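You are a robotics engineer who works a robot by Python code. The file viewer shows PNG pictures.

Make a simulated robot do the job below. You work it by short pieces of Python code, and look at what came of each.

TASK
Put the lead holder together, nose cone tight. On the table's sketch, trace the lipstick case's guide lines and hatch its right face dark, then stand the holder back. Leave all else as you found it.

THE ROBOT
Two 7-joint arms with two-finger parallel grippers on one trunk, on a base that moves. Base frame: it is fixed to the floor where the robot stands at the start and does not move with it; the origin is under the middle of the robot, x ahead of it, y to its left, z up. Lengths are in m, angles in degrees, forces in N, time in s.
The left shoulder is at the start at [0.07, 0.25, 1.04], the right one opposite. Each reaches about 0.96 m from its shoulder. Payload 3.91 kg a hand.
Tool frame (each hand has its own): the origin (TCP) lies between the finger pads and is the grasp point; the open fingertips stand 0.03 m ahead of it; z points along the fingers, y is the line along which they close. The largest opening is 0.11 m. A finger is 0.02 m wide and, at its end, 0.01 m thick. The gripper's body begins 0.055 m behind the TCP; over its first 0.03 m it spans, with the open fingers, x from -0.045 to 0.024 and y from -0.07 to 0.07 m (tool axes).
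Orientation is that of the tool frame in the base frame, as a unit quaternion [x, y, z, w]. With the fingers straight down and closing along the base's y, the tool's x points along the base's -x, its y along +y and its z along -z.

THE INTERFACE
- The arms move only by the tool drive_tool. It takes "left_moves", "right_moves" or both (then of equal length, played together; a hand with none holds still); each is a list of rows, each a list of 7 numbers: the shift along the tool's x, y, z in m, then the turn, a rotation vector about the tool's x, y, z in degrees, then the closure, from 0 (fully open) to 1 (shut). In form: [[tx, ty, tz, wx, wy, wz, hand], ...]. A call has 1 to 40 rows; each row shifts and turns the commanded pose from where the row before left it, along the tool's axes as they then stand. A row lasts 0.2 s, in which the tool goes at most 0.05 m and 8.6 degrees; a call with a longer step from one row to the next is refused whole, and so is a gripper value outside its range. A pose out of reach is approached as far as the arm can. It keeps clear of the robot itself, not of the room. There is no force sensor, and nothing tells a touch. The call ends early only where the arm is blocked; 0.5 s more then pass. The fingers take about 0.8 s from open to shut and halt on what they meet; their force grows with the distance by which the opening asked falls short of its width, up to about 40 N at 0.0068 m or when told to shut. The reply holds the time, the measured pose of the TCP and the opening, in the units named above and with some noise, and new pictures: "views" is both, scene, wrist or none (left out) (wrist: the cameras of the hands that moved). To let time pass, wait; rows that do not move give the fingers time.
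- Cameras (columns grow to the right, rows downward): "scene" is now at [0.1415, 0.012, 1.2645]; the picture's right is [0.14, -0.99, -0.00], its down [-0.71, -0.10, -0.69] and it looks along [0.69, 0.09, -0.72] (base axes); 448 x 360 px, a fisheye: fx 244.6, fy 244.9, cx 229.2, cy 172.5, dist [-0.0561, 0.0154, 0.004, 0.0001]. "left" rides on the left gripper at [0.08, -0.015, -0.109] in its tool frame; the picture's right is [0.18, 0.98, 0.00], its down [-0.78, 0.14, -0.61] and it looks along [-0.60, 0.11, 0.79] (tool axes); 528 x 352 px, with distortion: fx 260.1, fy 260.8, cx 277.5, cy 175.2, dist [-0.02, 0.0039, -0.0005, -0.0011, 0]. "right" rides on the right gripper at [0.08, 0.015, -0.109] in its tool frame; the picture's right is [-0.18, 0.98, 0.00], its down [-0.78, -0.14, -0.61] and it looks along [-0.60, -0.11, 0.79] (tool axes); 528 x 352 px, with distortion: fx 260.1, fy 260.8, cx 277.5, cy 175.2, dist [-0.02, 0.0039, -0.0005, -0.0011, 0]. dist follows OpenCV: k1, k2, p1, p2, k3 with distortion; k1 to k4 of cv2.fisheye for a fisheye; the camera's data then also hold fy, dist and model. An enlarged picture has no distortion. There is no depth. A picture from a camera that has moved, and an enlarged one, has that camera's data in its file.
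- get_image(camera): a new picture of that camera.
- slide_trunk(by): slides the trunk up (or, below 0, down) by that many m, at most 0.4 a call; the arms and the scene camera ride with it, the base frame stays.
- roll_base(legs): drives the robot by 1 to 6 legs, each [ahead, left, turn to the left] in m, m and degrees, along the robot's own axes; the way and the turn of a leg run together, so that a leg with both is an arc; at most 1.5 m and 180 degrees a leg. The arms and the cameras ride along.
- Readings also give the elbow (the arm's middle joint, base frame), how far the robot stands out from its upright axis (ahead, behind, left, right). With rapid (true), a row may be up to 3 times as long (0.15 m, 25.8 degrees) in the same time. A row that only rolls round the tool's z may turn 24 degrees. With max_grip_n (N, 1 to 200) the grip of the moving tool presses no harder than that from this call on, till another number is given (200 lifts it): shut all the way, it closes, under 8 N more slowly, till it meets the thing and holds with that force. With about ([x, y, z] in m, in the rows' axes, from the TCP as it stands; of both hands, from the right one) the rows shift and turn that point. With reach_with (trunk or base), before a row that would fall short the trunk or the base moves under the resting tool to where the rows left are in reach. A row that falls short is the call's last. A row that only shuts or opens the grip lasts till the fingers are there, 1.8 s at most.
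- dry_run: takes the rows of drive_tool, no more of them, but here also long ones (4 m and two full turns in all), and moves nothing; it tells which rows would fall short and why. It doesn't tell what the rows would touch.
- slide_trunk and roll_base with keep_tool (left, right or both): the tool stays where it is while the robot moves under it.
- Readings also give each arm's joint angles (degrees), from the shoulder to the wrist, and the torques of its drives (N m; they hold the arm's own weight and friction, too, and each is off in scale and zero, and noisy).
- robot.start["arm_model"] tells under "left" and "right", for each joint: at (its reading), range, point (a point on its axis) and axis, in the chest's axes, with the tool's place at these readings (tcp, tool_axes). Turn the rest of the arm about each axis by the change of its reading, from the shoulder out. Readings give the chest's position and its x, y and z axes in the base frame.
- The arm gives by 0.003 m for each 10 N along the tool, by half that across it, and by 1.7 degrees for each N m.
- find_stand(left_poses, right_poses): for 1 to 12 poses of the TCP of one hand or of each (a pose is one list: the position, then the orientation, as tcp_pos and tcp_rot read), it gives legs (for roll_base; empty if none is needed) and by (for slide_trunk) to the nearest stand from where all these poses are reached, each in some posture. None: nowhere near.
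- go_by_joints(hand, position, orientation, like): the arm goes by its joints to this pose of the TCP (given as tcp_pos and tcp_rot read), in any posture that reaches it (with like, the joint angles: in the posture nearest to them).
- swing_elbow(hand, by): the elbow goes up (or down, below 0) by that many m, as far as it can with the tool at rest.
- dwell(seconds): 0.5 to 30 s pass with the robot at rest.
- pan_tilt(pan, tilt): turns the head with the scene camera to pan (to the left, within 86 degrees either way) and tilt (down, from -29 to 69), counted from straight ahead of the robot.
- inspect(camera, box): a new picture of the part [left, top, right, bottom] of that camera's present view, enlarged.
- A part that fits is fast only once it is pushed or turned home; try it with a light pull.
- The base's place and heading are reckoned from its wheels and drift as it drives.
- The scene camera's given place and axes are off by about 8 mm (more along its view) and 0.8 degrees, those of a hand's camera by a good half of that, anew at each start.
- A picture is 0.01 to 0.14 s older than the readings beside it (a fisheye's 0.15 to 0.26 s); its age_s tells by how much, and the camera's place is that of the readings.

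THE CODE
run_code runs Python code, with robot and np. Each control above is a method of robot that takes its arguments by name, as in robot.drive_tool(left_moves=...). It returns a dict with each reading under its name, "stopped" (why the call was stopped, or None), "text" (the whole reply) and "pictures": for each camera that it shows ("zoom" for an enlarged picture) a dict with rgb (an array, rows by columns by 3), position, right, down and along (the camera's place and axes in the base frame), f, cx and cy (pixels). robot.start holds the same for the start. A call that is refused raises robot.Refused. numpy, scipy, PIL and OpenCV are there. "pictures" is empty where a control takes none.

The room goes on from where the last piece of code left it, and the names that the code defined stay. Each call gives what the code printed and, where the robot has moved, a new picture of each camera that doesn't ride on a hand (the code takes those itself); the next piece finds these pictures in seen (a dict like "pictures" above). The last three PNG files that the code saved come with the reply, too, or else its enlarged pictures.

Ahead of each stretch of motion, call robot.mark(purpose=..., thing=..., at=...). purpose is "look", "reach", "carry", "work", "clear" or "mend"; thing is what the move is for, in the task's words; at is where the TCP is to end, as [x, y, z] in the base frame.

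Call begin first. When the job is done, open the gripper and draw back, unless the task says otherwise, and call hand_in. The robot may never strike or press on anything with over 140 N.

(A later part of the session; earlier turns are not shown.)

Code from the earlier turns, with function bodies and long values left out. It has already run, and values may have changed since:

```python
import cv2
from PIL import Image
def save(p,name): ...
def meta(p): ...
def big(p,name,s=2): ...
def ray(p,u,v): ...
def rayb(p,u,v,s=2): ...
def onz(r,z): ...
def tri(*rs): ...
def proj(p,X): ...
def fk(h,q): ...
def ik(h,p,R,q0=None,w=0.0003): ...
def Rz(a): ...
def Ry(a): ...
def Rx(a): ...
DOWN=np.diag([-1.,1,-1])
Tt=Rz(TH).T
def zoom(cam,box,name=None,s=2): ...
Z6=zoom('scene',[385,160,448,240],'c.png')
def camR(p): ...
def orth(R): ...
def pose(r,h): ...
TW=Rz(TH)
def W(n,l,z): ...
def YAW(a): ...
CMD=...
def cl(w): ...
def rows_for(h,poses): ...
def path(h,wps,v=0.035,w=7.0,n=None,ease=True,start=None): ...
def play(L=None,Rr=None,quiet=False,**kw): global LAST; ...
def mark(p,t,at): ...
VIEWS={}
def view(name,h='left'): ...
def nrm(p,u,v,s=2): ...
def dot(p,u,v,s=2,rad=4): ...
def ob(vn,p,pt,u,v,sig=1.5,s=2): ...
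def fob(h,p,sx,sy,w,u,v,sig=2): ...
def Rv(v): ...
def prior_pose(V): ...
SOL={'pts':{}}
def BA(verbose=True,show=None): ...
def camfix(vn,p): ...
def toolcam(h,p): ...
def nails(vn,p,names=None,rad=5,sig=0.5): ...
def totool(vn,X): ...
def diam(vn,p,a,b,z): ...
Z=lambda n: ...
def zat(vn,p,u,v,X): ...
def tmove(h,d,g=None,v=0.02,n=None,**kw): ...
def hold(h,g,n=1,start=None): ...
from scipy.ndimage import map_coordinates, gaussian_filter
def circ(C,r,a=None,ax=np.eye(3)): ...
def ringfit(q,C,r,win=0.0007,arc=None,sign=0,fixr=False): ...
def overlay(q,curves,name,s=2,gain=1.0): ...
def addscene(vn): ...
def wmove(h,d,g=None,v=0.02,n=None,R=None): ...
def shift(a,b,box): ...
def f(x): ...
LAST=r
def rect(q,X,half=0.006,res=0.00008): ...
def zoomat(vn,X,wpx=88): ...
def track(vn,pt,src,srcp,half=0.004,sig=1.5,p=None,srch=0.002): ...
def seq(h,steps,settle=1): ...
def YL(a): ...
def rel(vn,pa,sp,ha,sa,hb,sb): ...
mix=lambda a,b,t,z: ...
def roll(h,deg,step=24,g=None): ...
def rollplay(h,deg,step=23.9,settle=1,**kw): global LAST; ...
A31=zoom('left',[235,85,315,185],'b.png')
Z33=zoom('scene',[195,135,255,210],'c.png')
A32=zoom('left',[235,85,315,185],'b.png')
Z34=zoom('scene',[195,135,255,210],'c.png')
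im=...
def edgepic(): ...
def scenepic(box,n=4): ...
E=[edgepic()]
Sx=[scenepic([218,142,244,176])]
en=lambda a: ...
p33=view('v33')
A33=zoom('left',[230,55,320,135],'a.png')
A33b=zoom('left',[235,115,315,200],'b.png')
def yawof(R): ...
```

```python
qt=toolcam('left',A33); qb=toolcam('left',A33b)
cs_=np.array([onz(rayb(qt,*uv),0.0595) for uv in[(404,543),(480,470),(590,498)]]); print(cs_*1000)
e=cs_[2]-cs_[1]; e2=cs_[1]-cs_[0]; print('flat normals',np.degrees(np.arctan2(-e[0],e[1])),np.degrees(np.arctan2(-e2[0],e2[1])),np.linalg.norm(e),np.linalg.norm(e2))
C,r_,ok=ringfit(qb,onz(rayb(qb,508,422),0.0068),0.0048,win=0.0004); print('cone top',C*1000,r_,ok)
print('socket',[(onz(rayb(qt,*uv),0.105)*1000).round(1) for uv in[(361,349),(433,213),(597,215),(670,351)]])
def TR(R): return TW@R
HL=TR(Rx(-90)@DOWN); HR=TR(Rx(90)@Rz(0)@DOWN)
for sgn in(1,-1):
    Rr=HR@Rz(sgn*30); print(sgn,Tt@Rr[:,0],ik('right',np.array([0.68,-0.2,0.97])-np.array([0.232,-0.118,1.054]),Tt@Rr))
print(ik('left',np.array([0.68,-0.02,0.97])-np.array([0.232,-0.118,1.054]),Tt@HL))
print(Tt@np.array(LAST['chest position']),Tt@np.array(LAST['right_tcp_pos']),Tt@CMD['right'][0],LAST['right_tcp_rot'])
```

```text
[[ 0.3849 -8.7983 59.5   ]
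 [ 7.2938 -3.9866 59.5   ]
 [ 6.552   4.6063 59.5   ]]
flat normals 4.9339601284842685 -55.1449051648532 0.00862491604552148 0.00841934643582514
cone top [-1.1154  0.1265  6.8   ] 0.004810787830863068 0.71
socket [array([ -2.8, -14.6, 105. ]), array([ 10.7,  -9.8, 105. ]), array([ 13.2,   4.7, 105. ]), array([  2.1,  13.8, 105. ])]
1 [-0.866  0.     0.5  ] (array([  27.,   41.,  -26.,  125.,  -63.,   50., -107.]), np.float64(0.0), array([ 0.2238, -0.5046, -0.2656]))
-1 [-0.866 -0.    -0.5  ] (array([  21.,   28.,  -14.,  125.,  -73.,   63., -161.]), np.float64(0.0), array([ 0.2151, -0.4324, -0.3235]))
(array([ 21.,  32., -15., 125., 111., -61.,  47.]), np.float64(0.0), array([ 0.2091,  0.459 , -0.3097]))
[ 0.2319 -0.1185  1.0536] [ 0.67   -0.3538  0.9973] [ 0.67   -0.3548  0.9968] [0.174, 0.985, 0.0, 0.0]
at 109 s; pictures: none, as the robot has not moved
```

```python
HL=TR(Rx(-90)@DOWN)@Rz(-4.9); HR=TR(Rx(90)@DOWN)@Rz(30)
P0,R0_,_=CMD['left']; P0=P0.copy(); SOCK=dict(P=P0.copy(),R=R0_.copy())
def TRY(tilt,yaw): return TR(Rx(tilt)@Rz(yaw-180)@DOWN)
a1=path('left',[(P0+[0,0,0.005],R0_@Rz(-12),1.0)],n=2,ease=False)
a2=path('left',[(P0+[0,0,0.047],None,None)],n=4,ease=False,start=list(a1[-1]))
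a3=path('left',[(W(0.668,0.135,0.965),TRY(-14,130),None),(W(0.675,0.065,0.977),TRY(-48,165),None),(W(0.68,-0.02,0.97),HL,None)],v=0.03,w=8.0,start=list(a2[-1]))
Lp=a1+a2+a3; Lp+=[Lp[-1]]*2
Rp=hold('right',0.0,6)+path('right',[(W(0.68,-0.205,0.97),HR,cl(0.032))],n=len(a3)); Rp+=[Rp[-1]]*2
print(len(Lp),len(Rp),np.linalg.norm(np.array(rows_for('right',Rp))[:,3:6],axis=1).max(),np.linalg.norm(np.array(rows_for('left',Lp))[:,3:6],axis=1).max())
print(robot.dry_run(left_moves=rows_for('left',Lp),right_moves=rows_for('right',Rp))['text'])
```

```text
29 29 5.214401959038886 7.451445112251367
every row is in reach
at 109 s; pictures: scene
```

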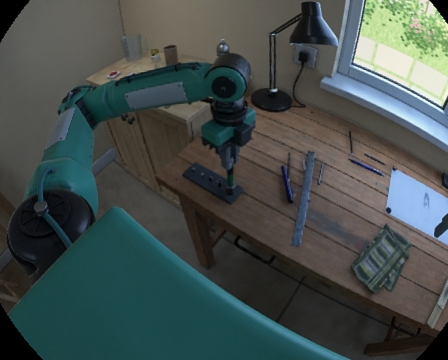

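```python
pr1=view('r1','right'); FR1a=zoom('right',[130,130,220,215]); FR1b=zoom('right',[355,100,440,200])
ZS1=scenepic([395,170,448,232])
mark('carry','lead holder, to hand it over',W(0.68,-0.02,0.97))
play(Lp,Rp)
print(LAST['left_elbow'],LAST['right_elbow'],LAST['chest position'])
p34=view('v34'); pr2=view('r2','right')
Image.fromarray(np.vstack([p34['rgb'],pr2['rgb']])).resize((1056,1408),Image.LANCZOS).save('a.png')
big(FR1a,'b.png'); big(FR1b,'c.png')
```

```text
left t 116.2 T [ 0.6807 -0.0201  0.9705] err mm [ 0.7 -0.1  0.5] deg [ 0.21 -0.01  0.31] w 0.0155 q [41.3, 56.7, -46.9, 125.2, 140.1, -36.0, 28.1] tq [10.31, 7.78, 8.31, 3.88, 0.63, 0.23, -0.02]
right t 116.2 T [ 0.6794 -0.2034  0.9699] err mm [-0.6  1.6 -0.1] deg [-0.09  0.13 -0.09] w 0.0322 q [39.5, 54.8, -44.7, 125.8, -44.1, 35.9, -123.0] tq [15.85, 7.27, 6.79, 3.82, 0.43, -0.64, 0.07]
[0.5896, 0.2706, 0.8942] [0.2009, -0.8057, 0.8821] [0.1752, -0.1908, 1.0576]
at 116 s; pictures: scene, a.png, b.png, c.png
```

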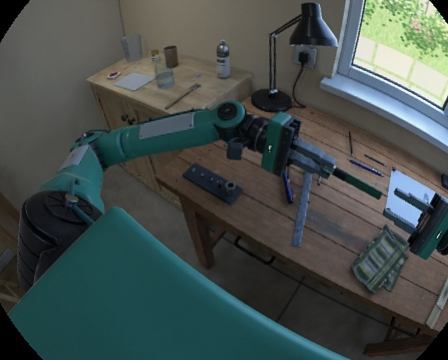

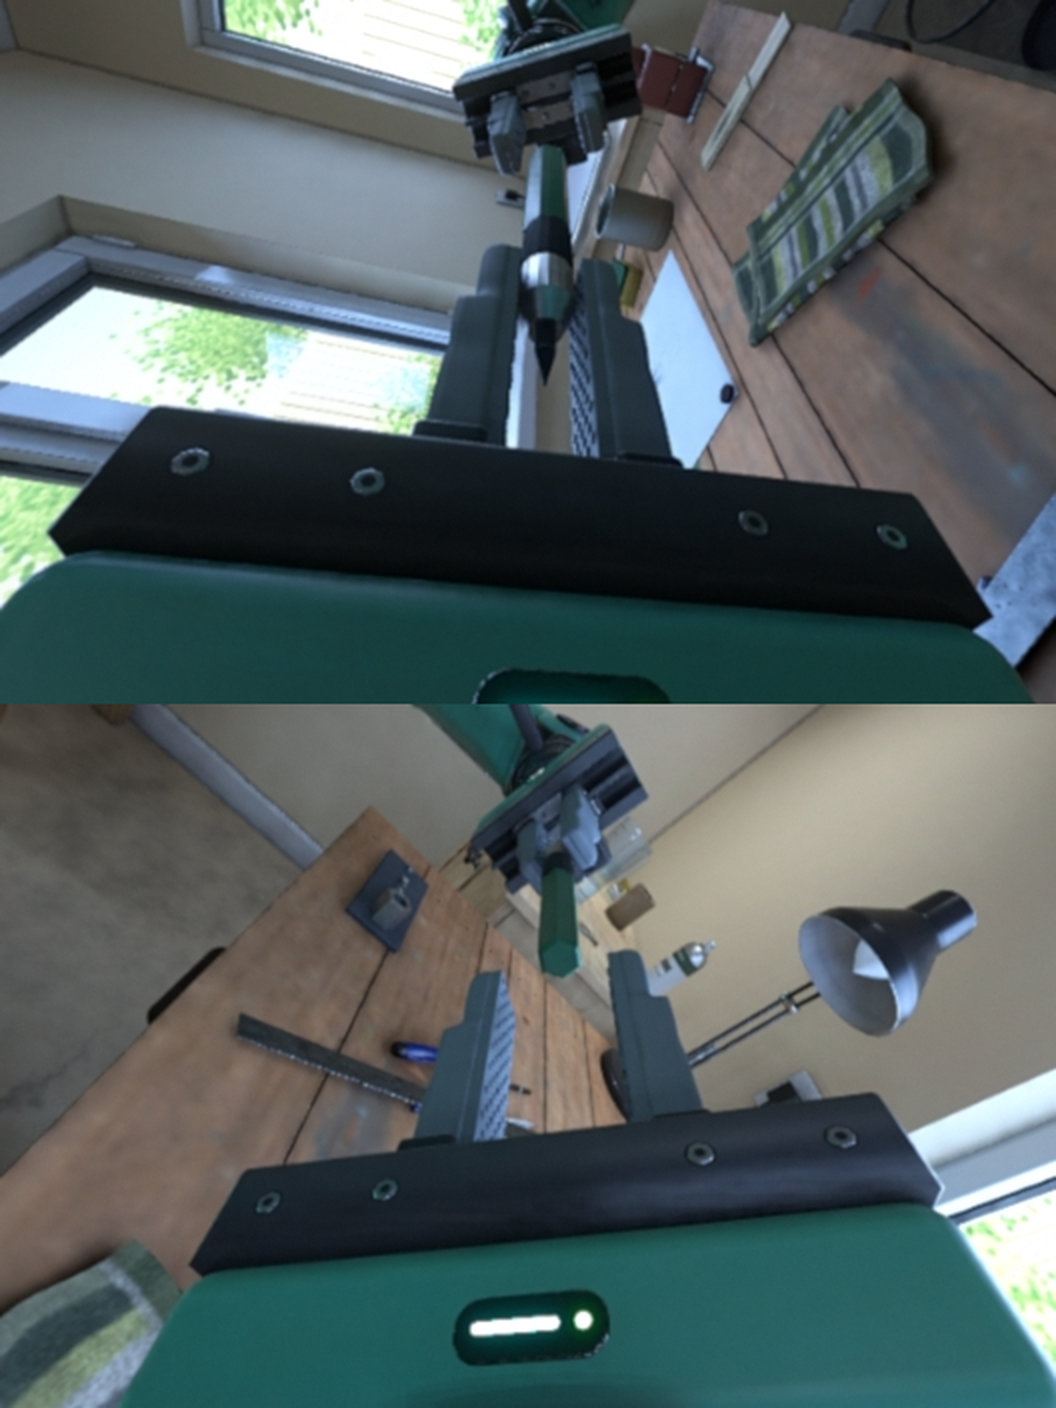

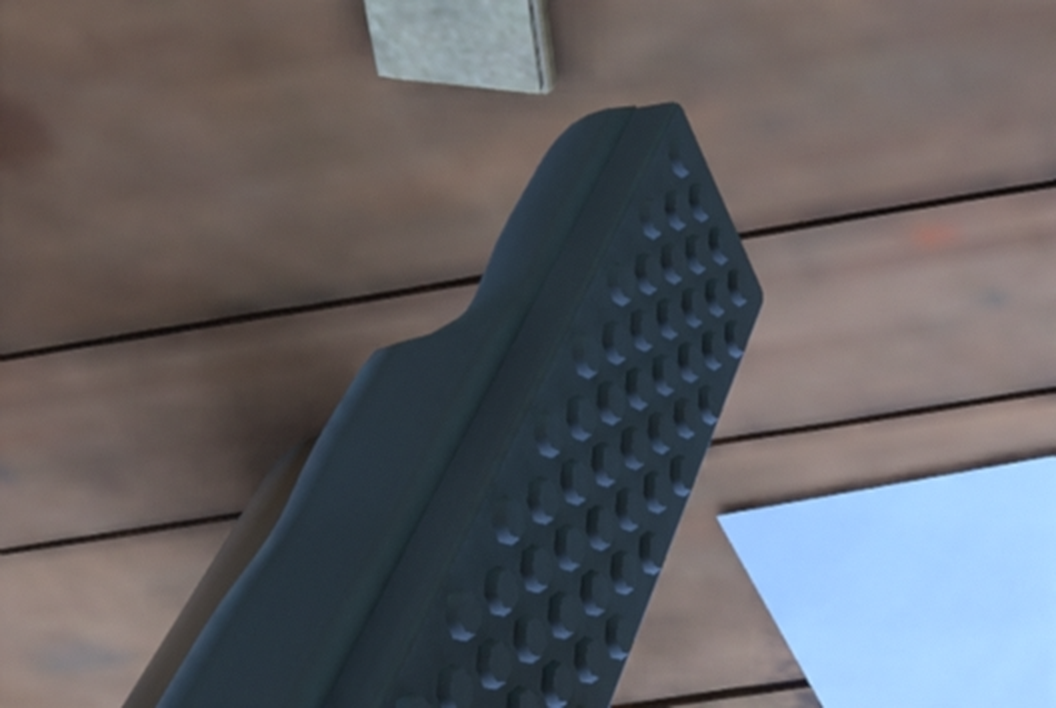

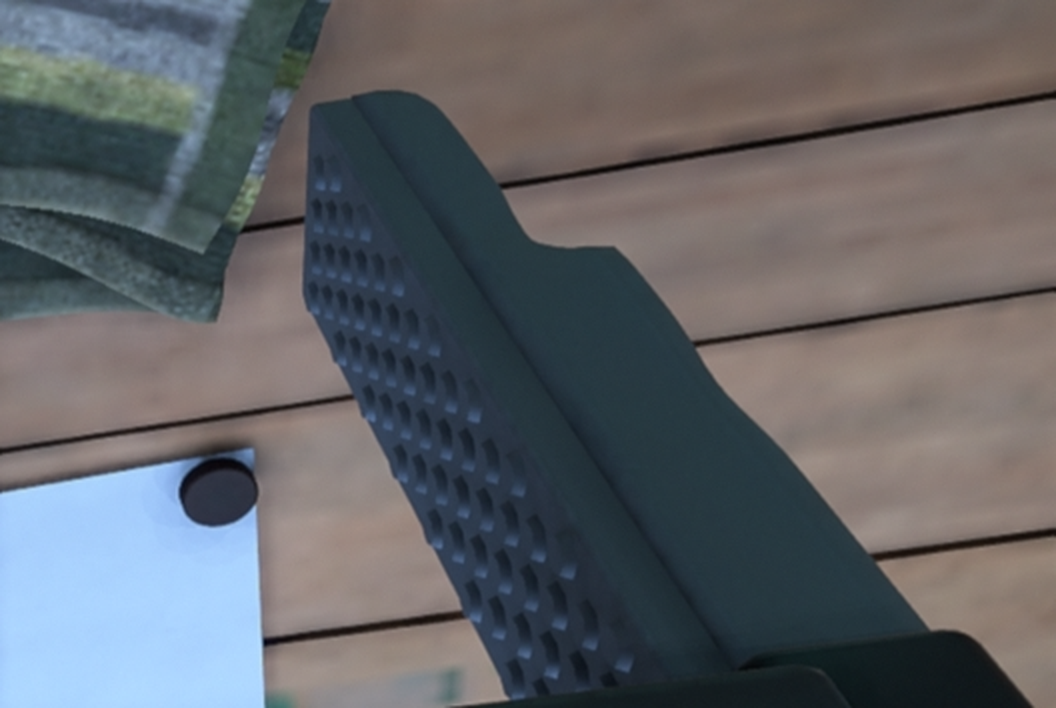

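```python
B2=zoom('right',[220,85,340,175],'a.png'); A34=zoom('left',[230,35,320,125],'b.png'); Z35=zoom('scene',[300,140,440,240],'c.png')
```

```text
at 116 s; pictures: a.png, b.png, c.png
```

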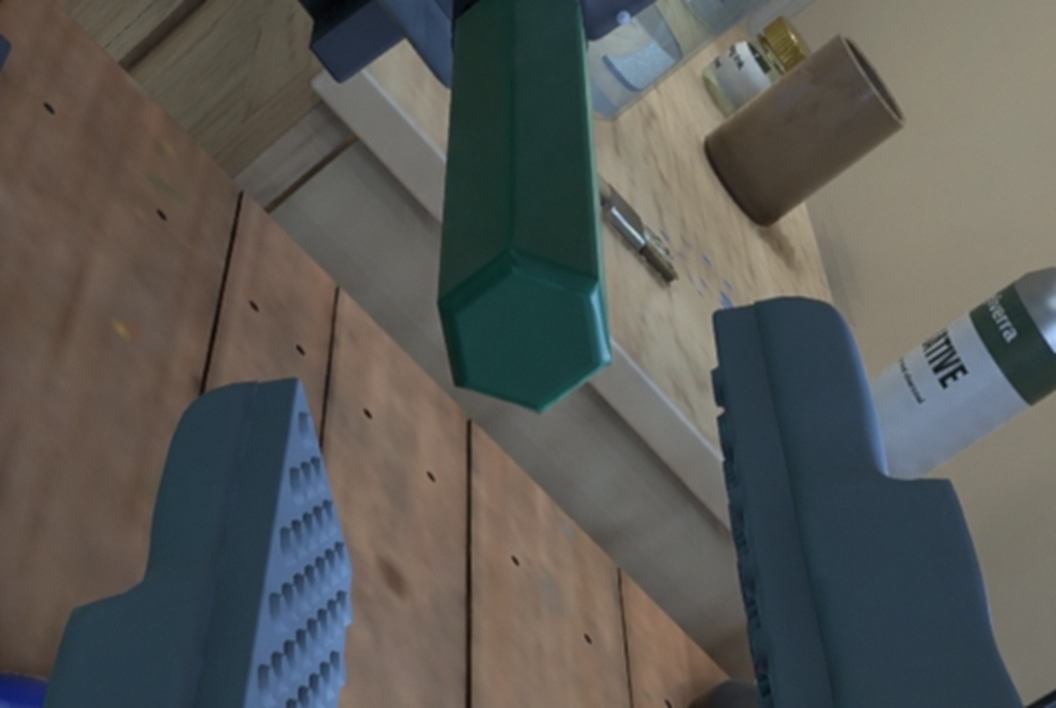

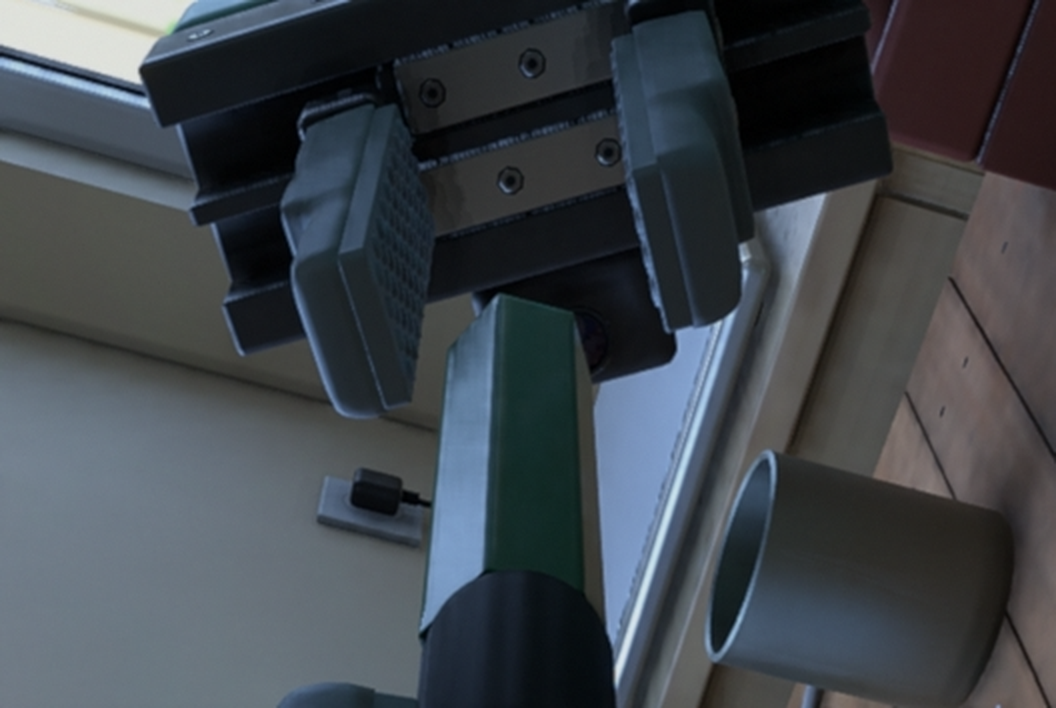

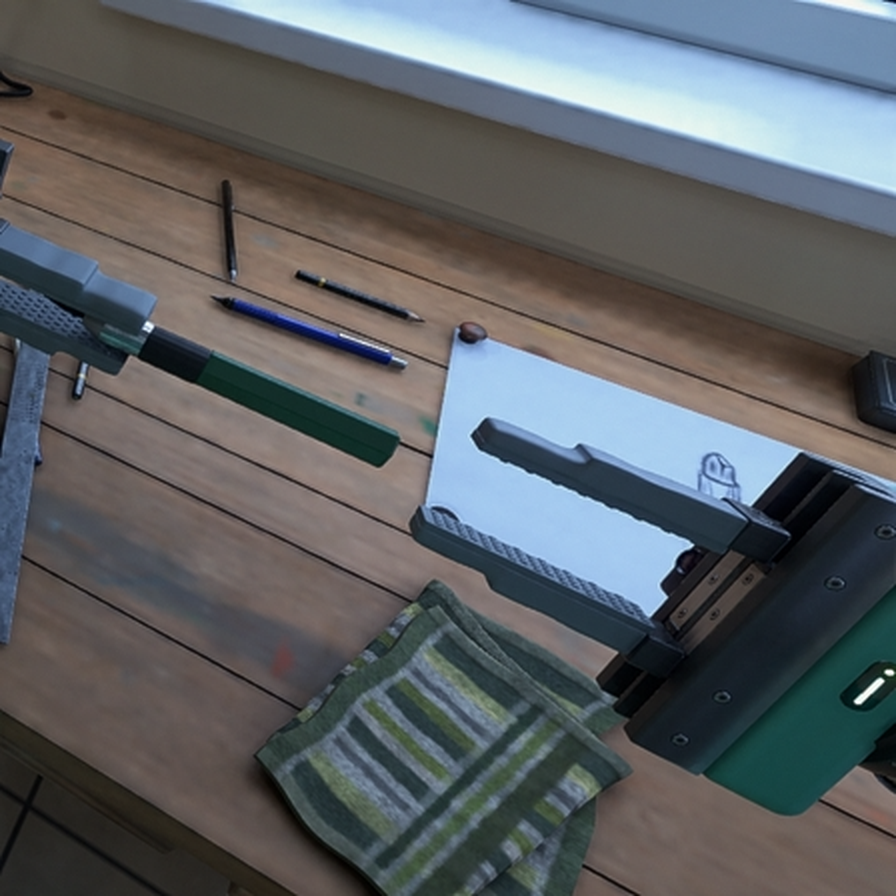

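```python
fob('right',FR1a,1,-1,0.1098,680,101);fob('right',FR1a,-1,-1,0.1098,764,297,3);fob('right',FR1b,1,1,0.1098,310,106);fob('right',FR1b,-1,1,0.1098,303,303,4)
fob('right',B2,1,-1,0.0322,298,377);fob('right',B2,1,1,0.0322,714,311);fob('right',B2,-1,-1,0.0322,352,585,5)
for n,uv in dict(N1=(49,107),N2=(162,214),N3=(254,306),N4=(301,349),N5=(367,413),N6=(431,476),N7=(515,560)).items(): ob('r2',B2,n,*uv,sig=1)
for n,a,b in [('E30',(510,249),(499,294)),('Em30',(440,303),(573,310)),('E90',(599,278),(448,350))]: ob('r2',B2,n,*a,sig=3); ob('v34',A34,n,*b,sig=3)
BA(show=['E30','Em30','E90'])
for n in('E30','Em30','E90'): print(n,'R',totool('r2',SOL['pts'][n])*1000,'L',totool('v34',SOL['pts'][n])*1000)
qt=toolcam('right',B2); zz=np.mean([totool('r2',SOL['pts'][n])[2] for n in('E30','Em30','E90')])
hx=np.array([onz(rayb(qt,*uv),zz) for uv in[(510,249),(599,278),(611,361),(540,411),(456,385),(440,303)]]); c=hx.mean(0); print(c*1000,np.linalg.norm(hx-c,axis=1)*1000,np.degrees(np.arctan2((hx-c)[:,1],(hx-c)[:,0])))
Pl,Rl=SOL['tcps']['v34']; Pr,Rr_=SOL['tcps']['r2']; print('cone top in R',Rr_.T@(Pl+Rl@np.array([-0.0011,0.0001,0.0068])-Pr)*1000,'end in L',Rl.T@(Pr+Rr_@c-Pl)*1000)
```

```text
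cost 55.0 n 318
left [-1.17  2.93  4.91] [-0.2  -0.27 -0.07] sd [0.3  0.22 0.47] [0.05 0.08 0.1 ]
right [ 6.82 -1.1  -7.5 ] [ 0.09 -0.31 -0.29] sd [0.41 0.34 0.55] [0.1  0.12 0.09]
scene [-2.52  0.74  8.88] [-0.72 -1.01 -0.84] sd [1.04 1.1  1.36] [0.09 0.09 0.1 ]
ex [ 0.7491 -0.0001  0.0008 -0.      0.0003 -0.    ] [0.0007 0.0001 0.0001 0.0003 0.0005 0.001 ]
v1 dv [ 0.1 -0.2  0. ] [ 0.04 -0.04  0.12] vs cmd [-1.4  0.6  0.8] [0.11 0.05 0.1 ]
v2 dv [-0.3  0.2  0.3] [ 0.01 -0.   -0.04] vs cmd [-2.4  0.1  1.8] [-0.01 -0.07  0.27]
v3 dv [-0.6 -0.2  1. ] [ 0.    0.05 -0.02] vs cmd [-1.9 -1.2  1.3] [-0.02  0.13  0.23]
v4 dv [-0.3 -0.6  0.2] [-0.01  0.04  0.03] vs cmd [-2.2  0.1  2.4] [-0.03  0.19  0.25]
v5 dv [ 0.1  0.1 -0.3] [-0.04 -0.01  0.02] vs cmd [-2.   0.2  2.3] [-0.06  0.44 -0.09]
v6 dv [-0.1  1.4  0.2] [ 0.01 -0.03 -0.  ] vs cmd [-2.2 -0.4  3.1] [-0.11  0.47 -0.13]
v9 dv [ 0.3  0.1 -0.2] [ 0.02  0.01 -0.01] vs cmd [-2.5  0.6  1.4] [0.1  0.01 0.03]
v15 dv [-0.   0.1 -0.4] [-0.03  0.02  0.03] vs cmd [-1.7  1.1  0.7] [-0.24  0.25  0.13]
v19 dv [ 0.6 -1.  -0.7] [-0.01 -0.03 -0.11] vs cmd [-1.   0.1  1.4] [-0.06  0.38  0.02]
v21 dv [0.2 0.4 0.1] [ 0.03 -0.   -0.03] vs cmd [-1.9  0.9  0.3] [0.02 0.24 0.19]
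v34 dv [ 0.  -0.  -0.2] [ 0.01 -0.    0.  ] vs cmd [-0.7 -0.2 -0.1] [ 0.16 -0.04  0.3 ]
r2 dv [-0.1 -0.2  0.2] [-0.   -0.01 -0.01] vs cmd [-1.3  0.8 -0. ] [-0.12  0.14 -0.08]
E30 [ 0.6719 -0.1535  0.9743]
E90 [ 0.6793 -0.153   0.9784]
Em30 [ 0.6716 -0.1537  0.966 ]
big []
f [ 0.1 -0.3  0.6  0.6  0.5  0.  -0.7  0.3  0.1  0.3  0.3  0.1  0.4 -2.1
 -0.4  0.6 -0.  -0.4 -0.5 -0.4  0.8  1.2  0.1  0.2 -0.2 -0.4  0.1 -0.1
 -0.1  0.3 -0.  -1.9]
E30 R [ 8.1906  0.2995 50.6811] L [  8.5145  -4.0625 133.1989]
Em30 R [ 4.2192 -6.9891 50.4463] L [  8.0382   4.2229 133.4724]
E90 R [ 3.8317  7.618  51.1694] L [  1.4441  -8.8163 132.7405]
[-0.1677  0.239  50.7656] [8.315  8.4348 8.3472 8.2749 8.4218 8.2905] [  -0.1638   60.2178  120.4357 -179.4768 -120.1188  -59.3666]
cone top in R [ -1.2392   0.7451 177.1617] end in L [  0.9823  -0.4379 133.1833]
at 116 s; pictures: none, as the robot has not moved
```

```python
mark('reach','lead holder barrel',CMD['right'][0]+CMD['right'][1]@np.array([0,0,0.084]))
ps=tmove('right',[-0.0004,0.0003,0.084],cl(0.022),v=0.016); play(None,ps+[ps[-1]])
play(None,hold('right',1.0),max_grip_n=200)
pr3=view('r3','right'); p35=view('v35'); B3=zoom('right',[230,55,340,215],'a.png'); Z36=zoom('scene',[290,135,420,225],'b.png')
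HO=dict(L=[CMD['left'][0].copy(),CMD['left'][1].copy()],R=[CMD['right'][0].copy(),CMD['right'][1].copy()])
print(LAST['left_joint torques'],Tt@np.array(LAST['left_tcp_pos']))
```

```text
right t 118.1 T [ 0.6798 -0.1211  0.9697] err mm [-0.7 -0.1 -0.4] deg [0.08 0.4  0.11] w 0.0221 q [50.6, 45.2, -57.7, 125.3, -58.4, 26.1, -109.4] tq [18.04, 3.96, 7.1, 3.65, 0.3, -0.68, -0.01]
right t 118.7 T [ 0.6797 -0.1207  0.9695] err mm [-0.8  0.3 -0.6] deg [0.11 0.25 0.1 ] w 0.0146 q [50.4, 45.1, -57.5, 125.3, -58.4, 26.1, -109.8] tq [18.47, 4.11, 6.89, 4.77, 0.16, -0.79, -0.1]
[10.0, 6.81, 8.51, 2.89, 0.92, 0.29, 0.1] [ 0.6808 -0.0195  0.9703]
at 119 s; pictures: scene, a.png, b.png
```

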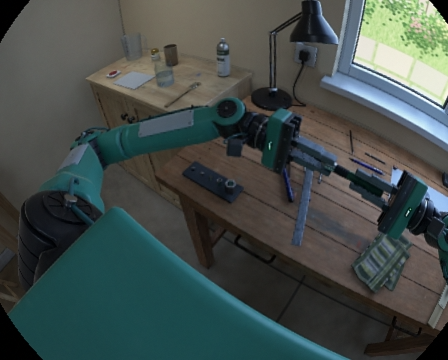

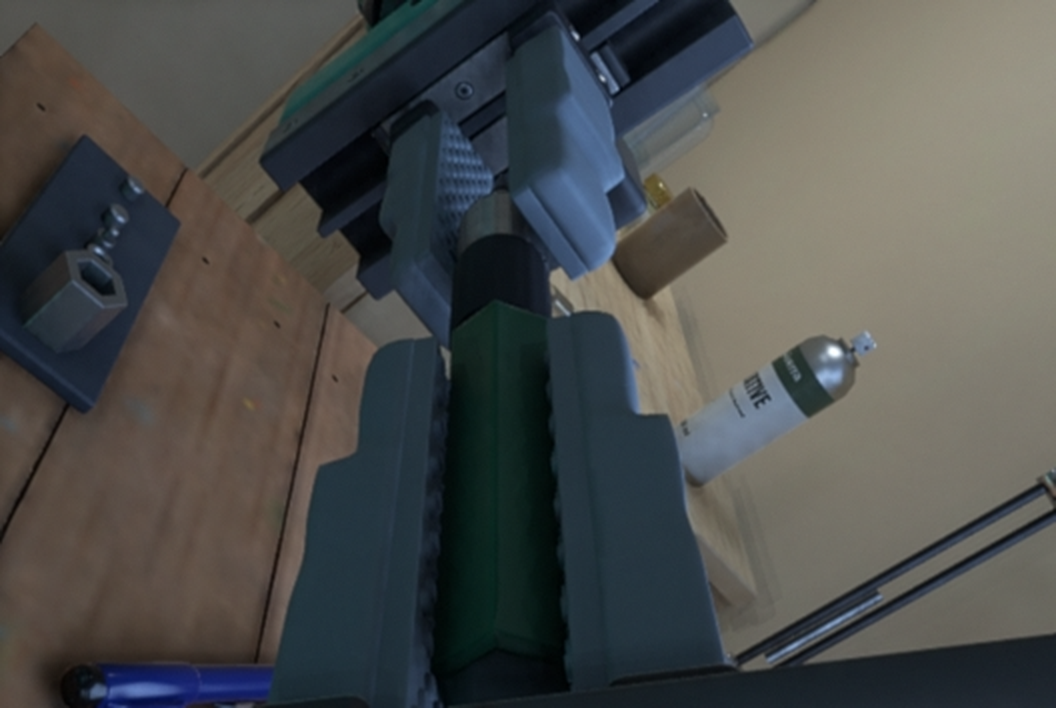

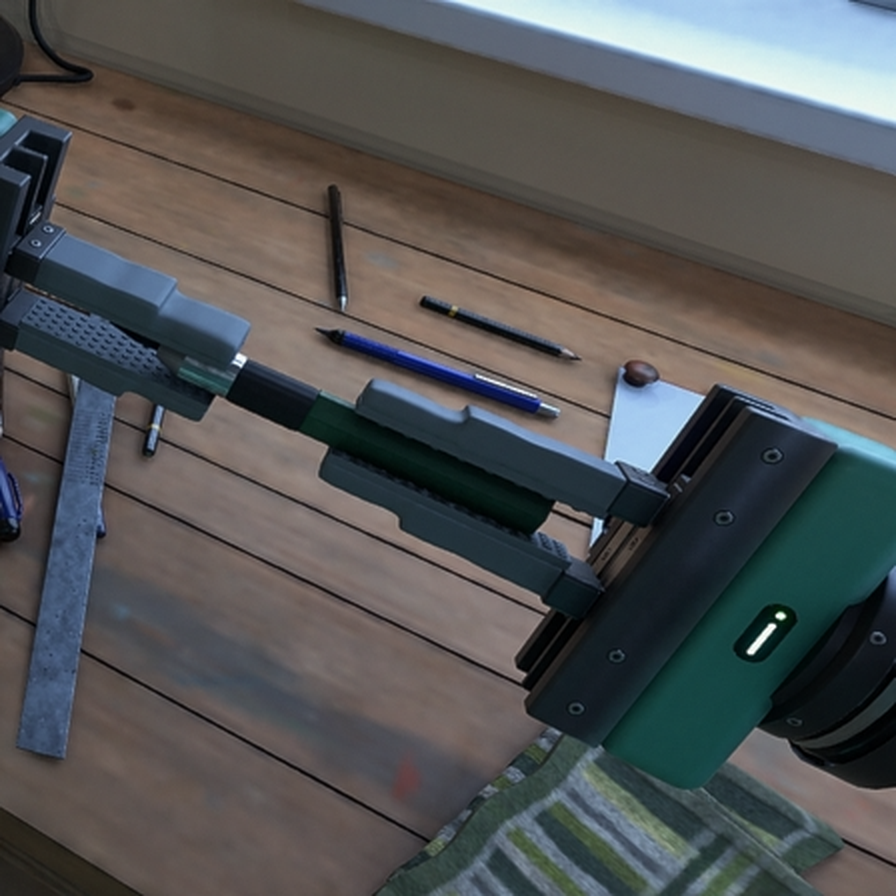

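```python
VIEWS['s1b']=dict(p=Z6,h='scene'); q=camfix('s1',Z6); zt=SOL['ex'][0]
for n,uv in dict(TL=(456,430),TM=(511,470),TR=(562,476),BL=(458,521),BM=(514,560),BR=(570,566),top=(505,338)).items(): print(n,Tt@onz(rayb(q,*uv),zt))
skc=Tt@onz(rayb(q,511,470),zt)
RD=YAW(150); Ph=W(skc[0]+0.002,skc[1]-0.008,zt+0.04+0.115); P0=CMD['right'][0].copy()
mark('clear','lead holder (left hand lets go)',CMD['left'][0])
play(hold('left',cl(0.033)),quiet=True)
mark('carry','lead holder to the sketch',Ph)
ps=path('right',[(W(0.68,-0.178,0.97),None,None),(W(0.74,-0.26,0.972),TR(Rx(65)@DOWN)@Rz(30),None),(W(0.87,-0.38,0.95),TR(Rx(22)@DOWN)@Rz(30),None),(Ph,RD,None)],v=0.03,w=7.0)
print(len(ps),robot.dry_run(right_moves=rows_for('right',ps))['text'])
play(None,ps+[ps[-1]]*2); print(LAST['right_elbow'],LAST['chest position'])
pr4=view('r4','right'); big(pr4,'a.png'); B4=zoom('right',[215,0,350,100],'b.png')
```

```text
TL [ 0.9815 -0.3854  0.7491]
TM [ 0.9716 -0.4036  0.7491]
TR [ 0.9803 -0.4201  0.7491]
BL [ 0.931  -0.387   0.7491]
BM [ 0.9233 -0.4047  0.7491]
BR [ 0.9329 -0.4219  0.7491]
top [ 1.0509 -0.4014  0.7491]
20 every row is in reach
right t 124.0 T [ 0.9728 -0.4115  0.9037] err mm [-0.8  0.2 -0.4] deg [-0.12 -0.1  -0.27] w 0.0146 q [88.4, 34.3, -77.8, 64.6, -96.3, 99.5, -119.9] tq [29.32, -0.51, 7.85, 1.72, 0.07, -0.11, 0.0]
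[0.4016, -0.7625, 1.0383] [0.1765, -0.191, 1.0421]
at 124 s; pictures: scene, a.png, b.png
```

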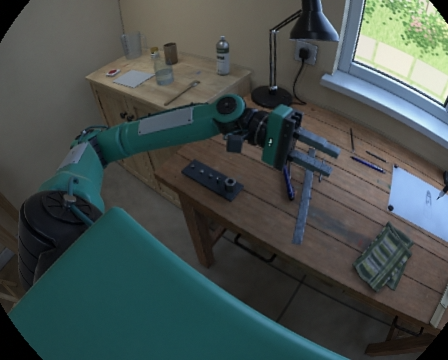

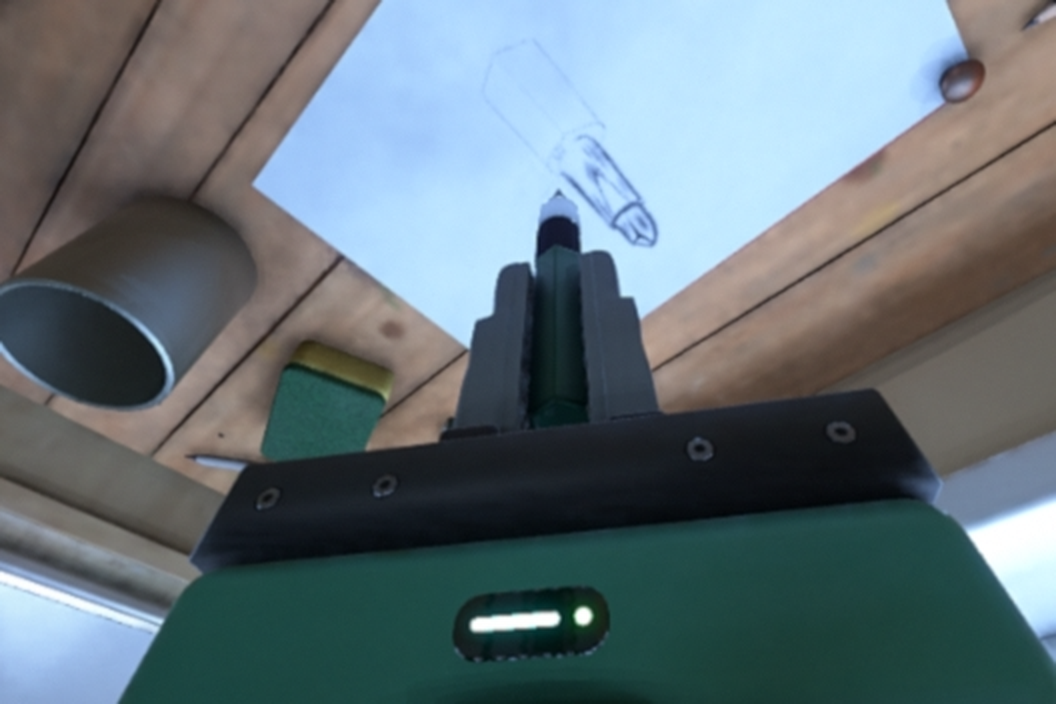

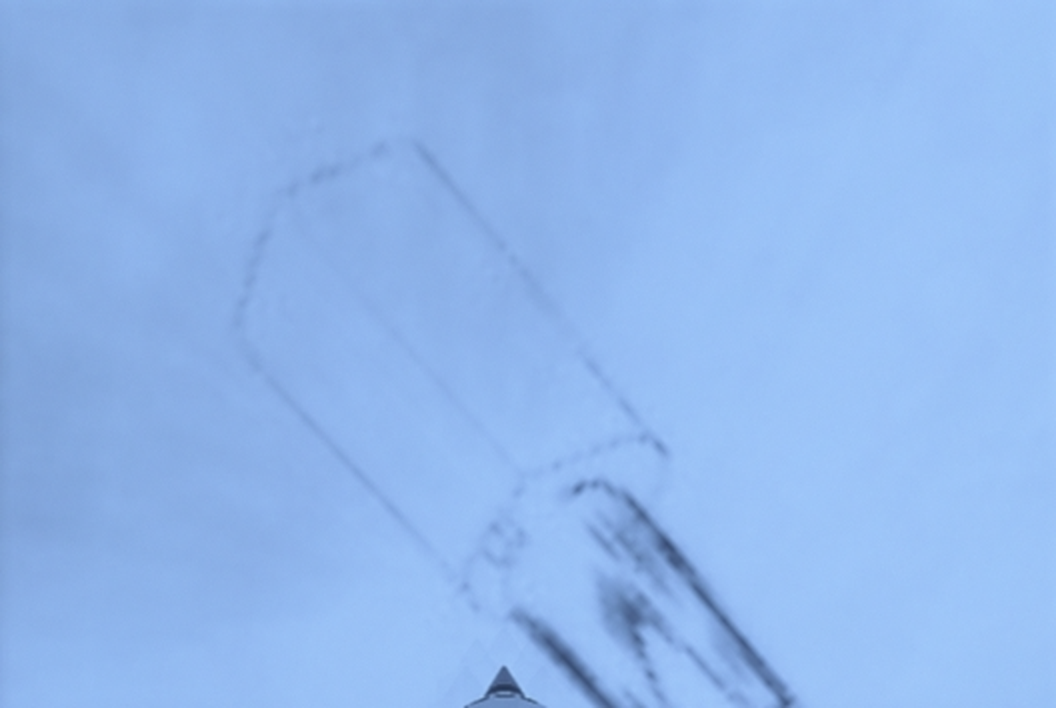

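```python
mark('look','the sketch',CMD['right'][0])
LAST=robot.pan_tilt(pan=-22,tilt=40); LAST=robot.dwell(seconds=0.5)
pr4=view('r4','right')
def avg(cam,box,n=6):
    ps=[zoom(cam,box) for _ in range(n)]; p=dict(ps[0]); p['rgb']=np.mean([q['rgb'].astype(np.float32) for q in ps],0).astype(np.float32); return p
RES=0.0001
def ortho(q,n0,n1,l0,l1,z,res=RES):
    ns=np.arange(n1,n0,-res); ls=np.arange(l1,l0,-res); LL,NN=np.meshgrid(ls,ns)
    X=np.stack([NN.ravel(),LL.ravel(),np.full(NN.size,z)],1)@TW.T; Y=X-q['position']; zc=Y@q['along']
    u=(Y@q['right'])/zc*q['f']+q['cx']; v=(Y@q['down'])/zc*q['f']+q['cy']
    return cv2.remap(q['rgb'].astype(np.float32),u.reshape(NN.shape).astype(np.float32),v.reshape(NN.shape).astype(np.float32),cv2.INTER_CUBIC,borderValue=(0,0,0))
B4=avg('right',[215,0,350,130],10); zp=zt+0.0003
BOX=(0.91,1.06,-0.45,-0.36)
O=ortho(camfix('r4',B4),*BOX,zp); g=O[...,1]
from scipy.ndimage import median_filter
def darkmap(g):
    s=cv2.resize(g,None,fx=0.1,fy=0.1,interpolation=cv2.INTER_AREA); bg=cv2.resize(gaussian_filter(median_filter(s,11),1.5),g.shape[::-1],interpolation=cv2.INTER_CUBIC); return 1-g/np.maximum(bg,1)
D0=darkmap(g); Image.fromarray(np.clip(235-gaussian_filter(D0,1.5)*2200,0,255).astype(np.uint8)).save('a.png')
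Image.fromarray(np.clip(O,0,255).astype(np.uint8)).save('b.png')
S4=robot.get_image(camera='scene')['pictures']['scene']; big(S4,'c.png')
```

```text
at 126 s; pictures: scene, a.png, b.png, c.png
```

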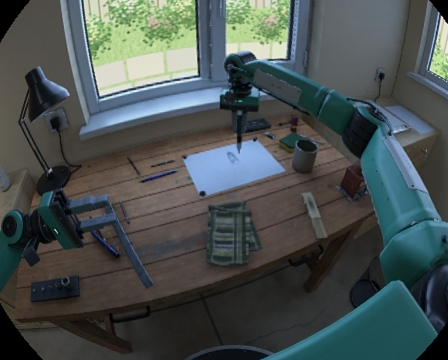

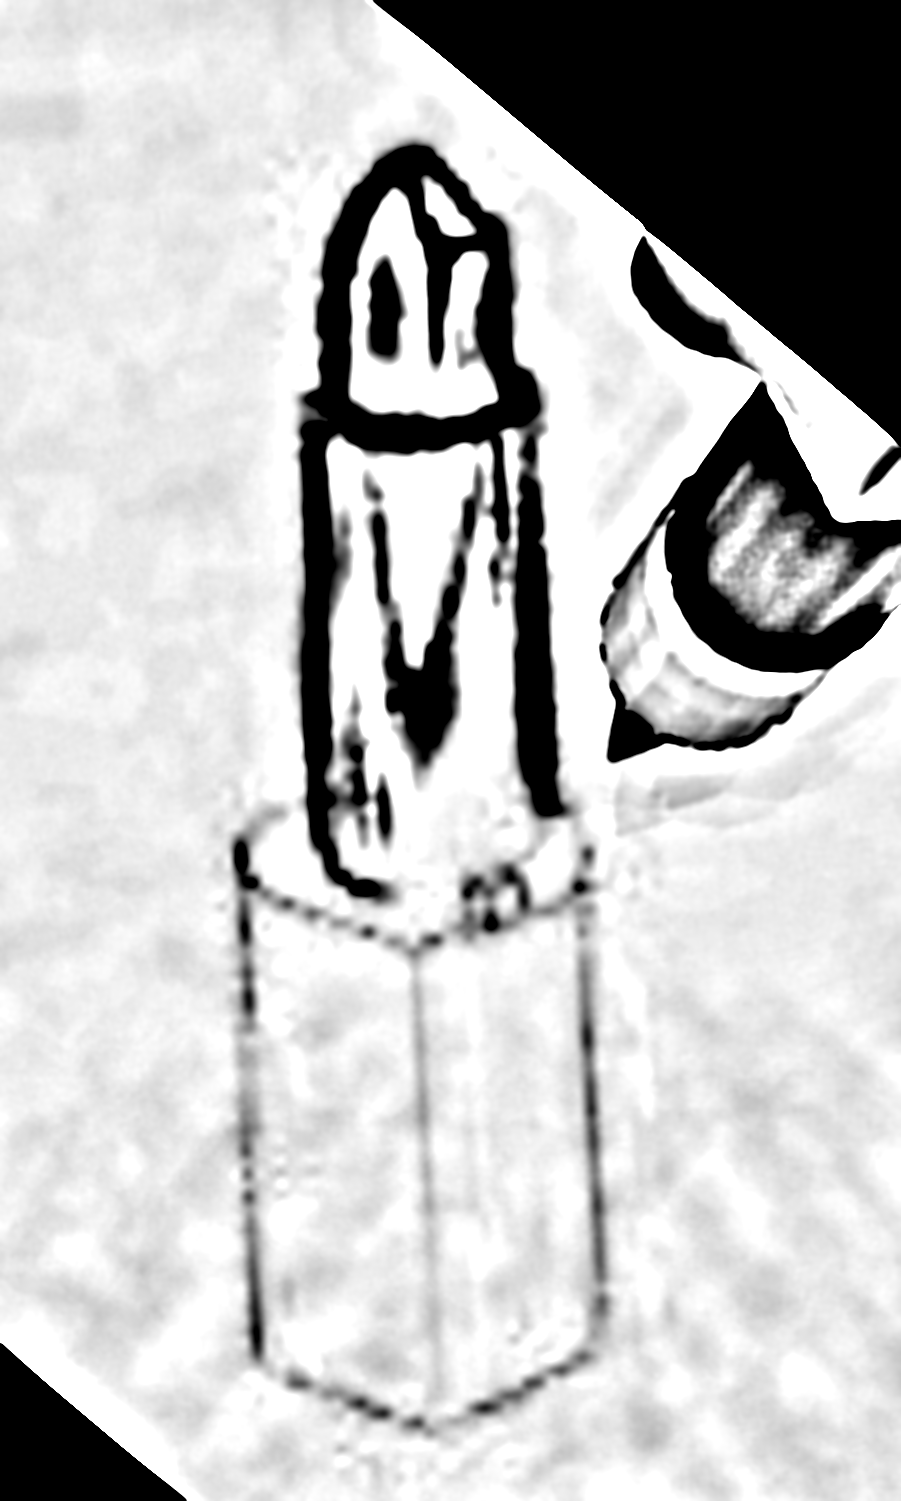

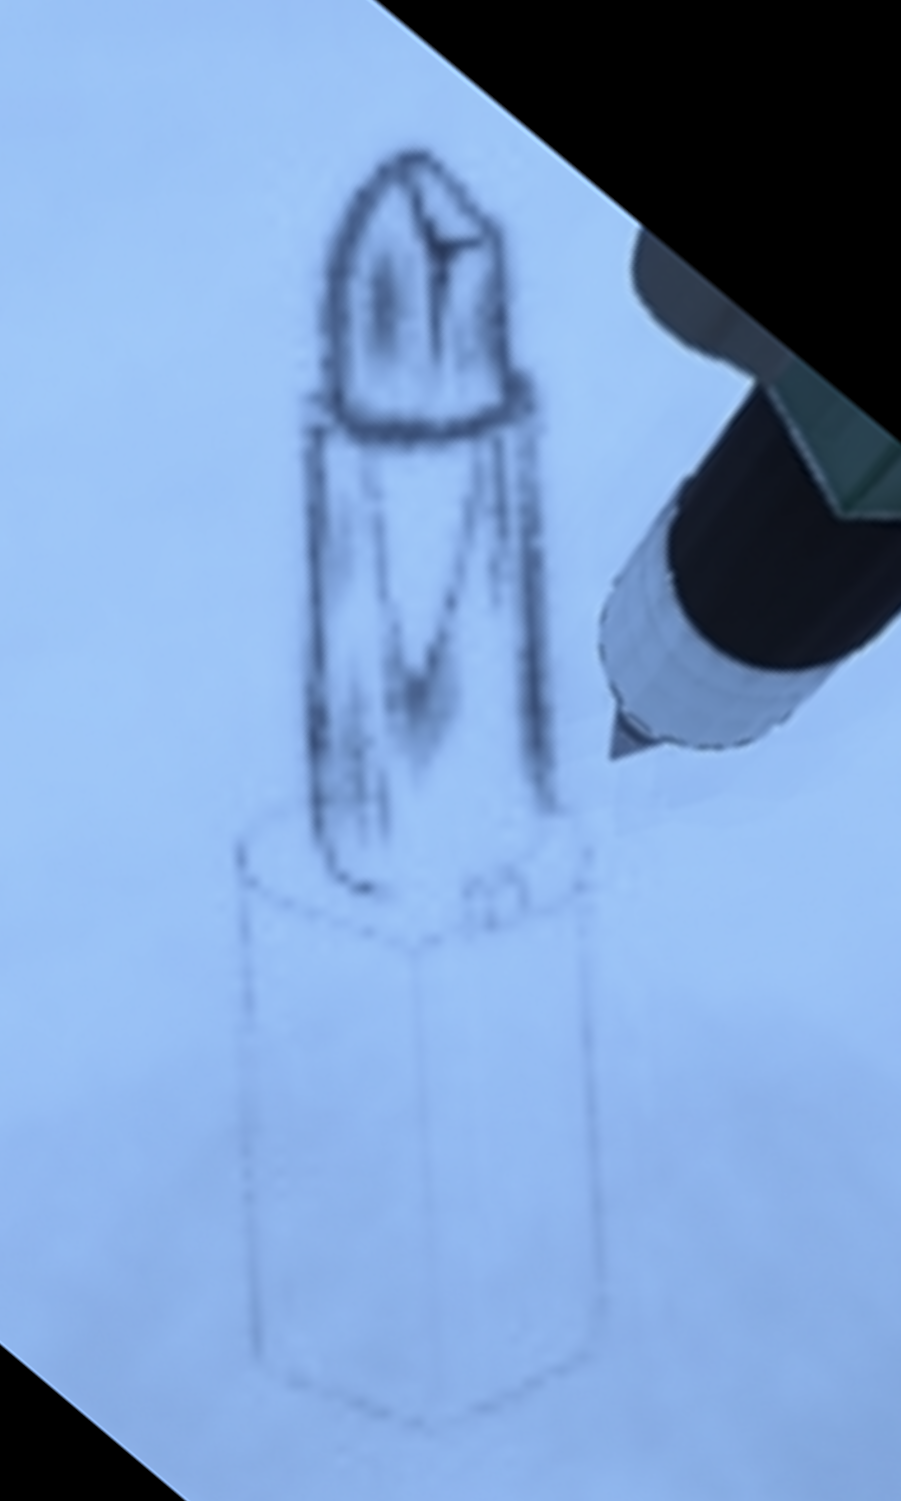

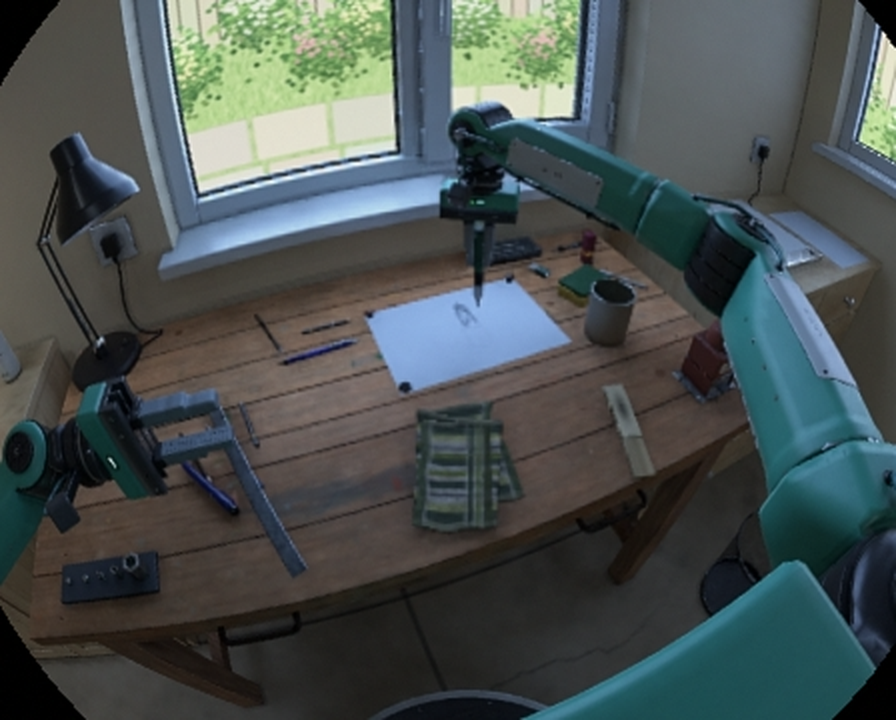

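```python
ZS4=avg('scene',[214,135,254,175],8); p=dict(ZS4); p['rgb']=np.clip(ZS4['rgb'],0,255).astype(np.uint8); big(p,'a.png')
B4t=avg('right',[255,60,335,125],10); p=dict(B4t); p['rgb']=np.clip(B4t['rgb'],0,255).astype(np.uint8); big(p,'b.png')
O2=ortho(camfix('r4',B4t),0.958,0.99,-0.428,-0.378,zp,res=0.00005); g=gaussian_filter(O2[...,1],3); m=np.median(g[g>100])
Image.fromarray(np.clip(215+(g/m-1)*1800,0,255).astype(np.uint8)).save('c.png')
```

```text
at 126 s; pictures: a.png, b.png, c.png
```

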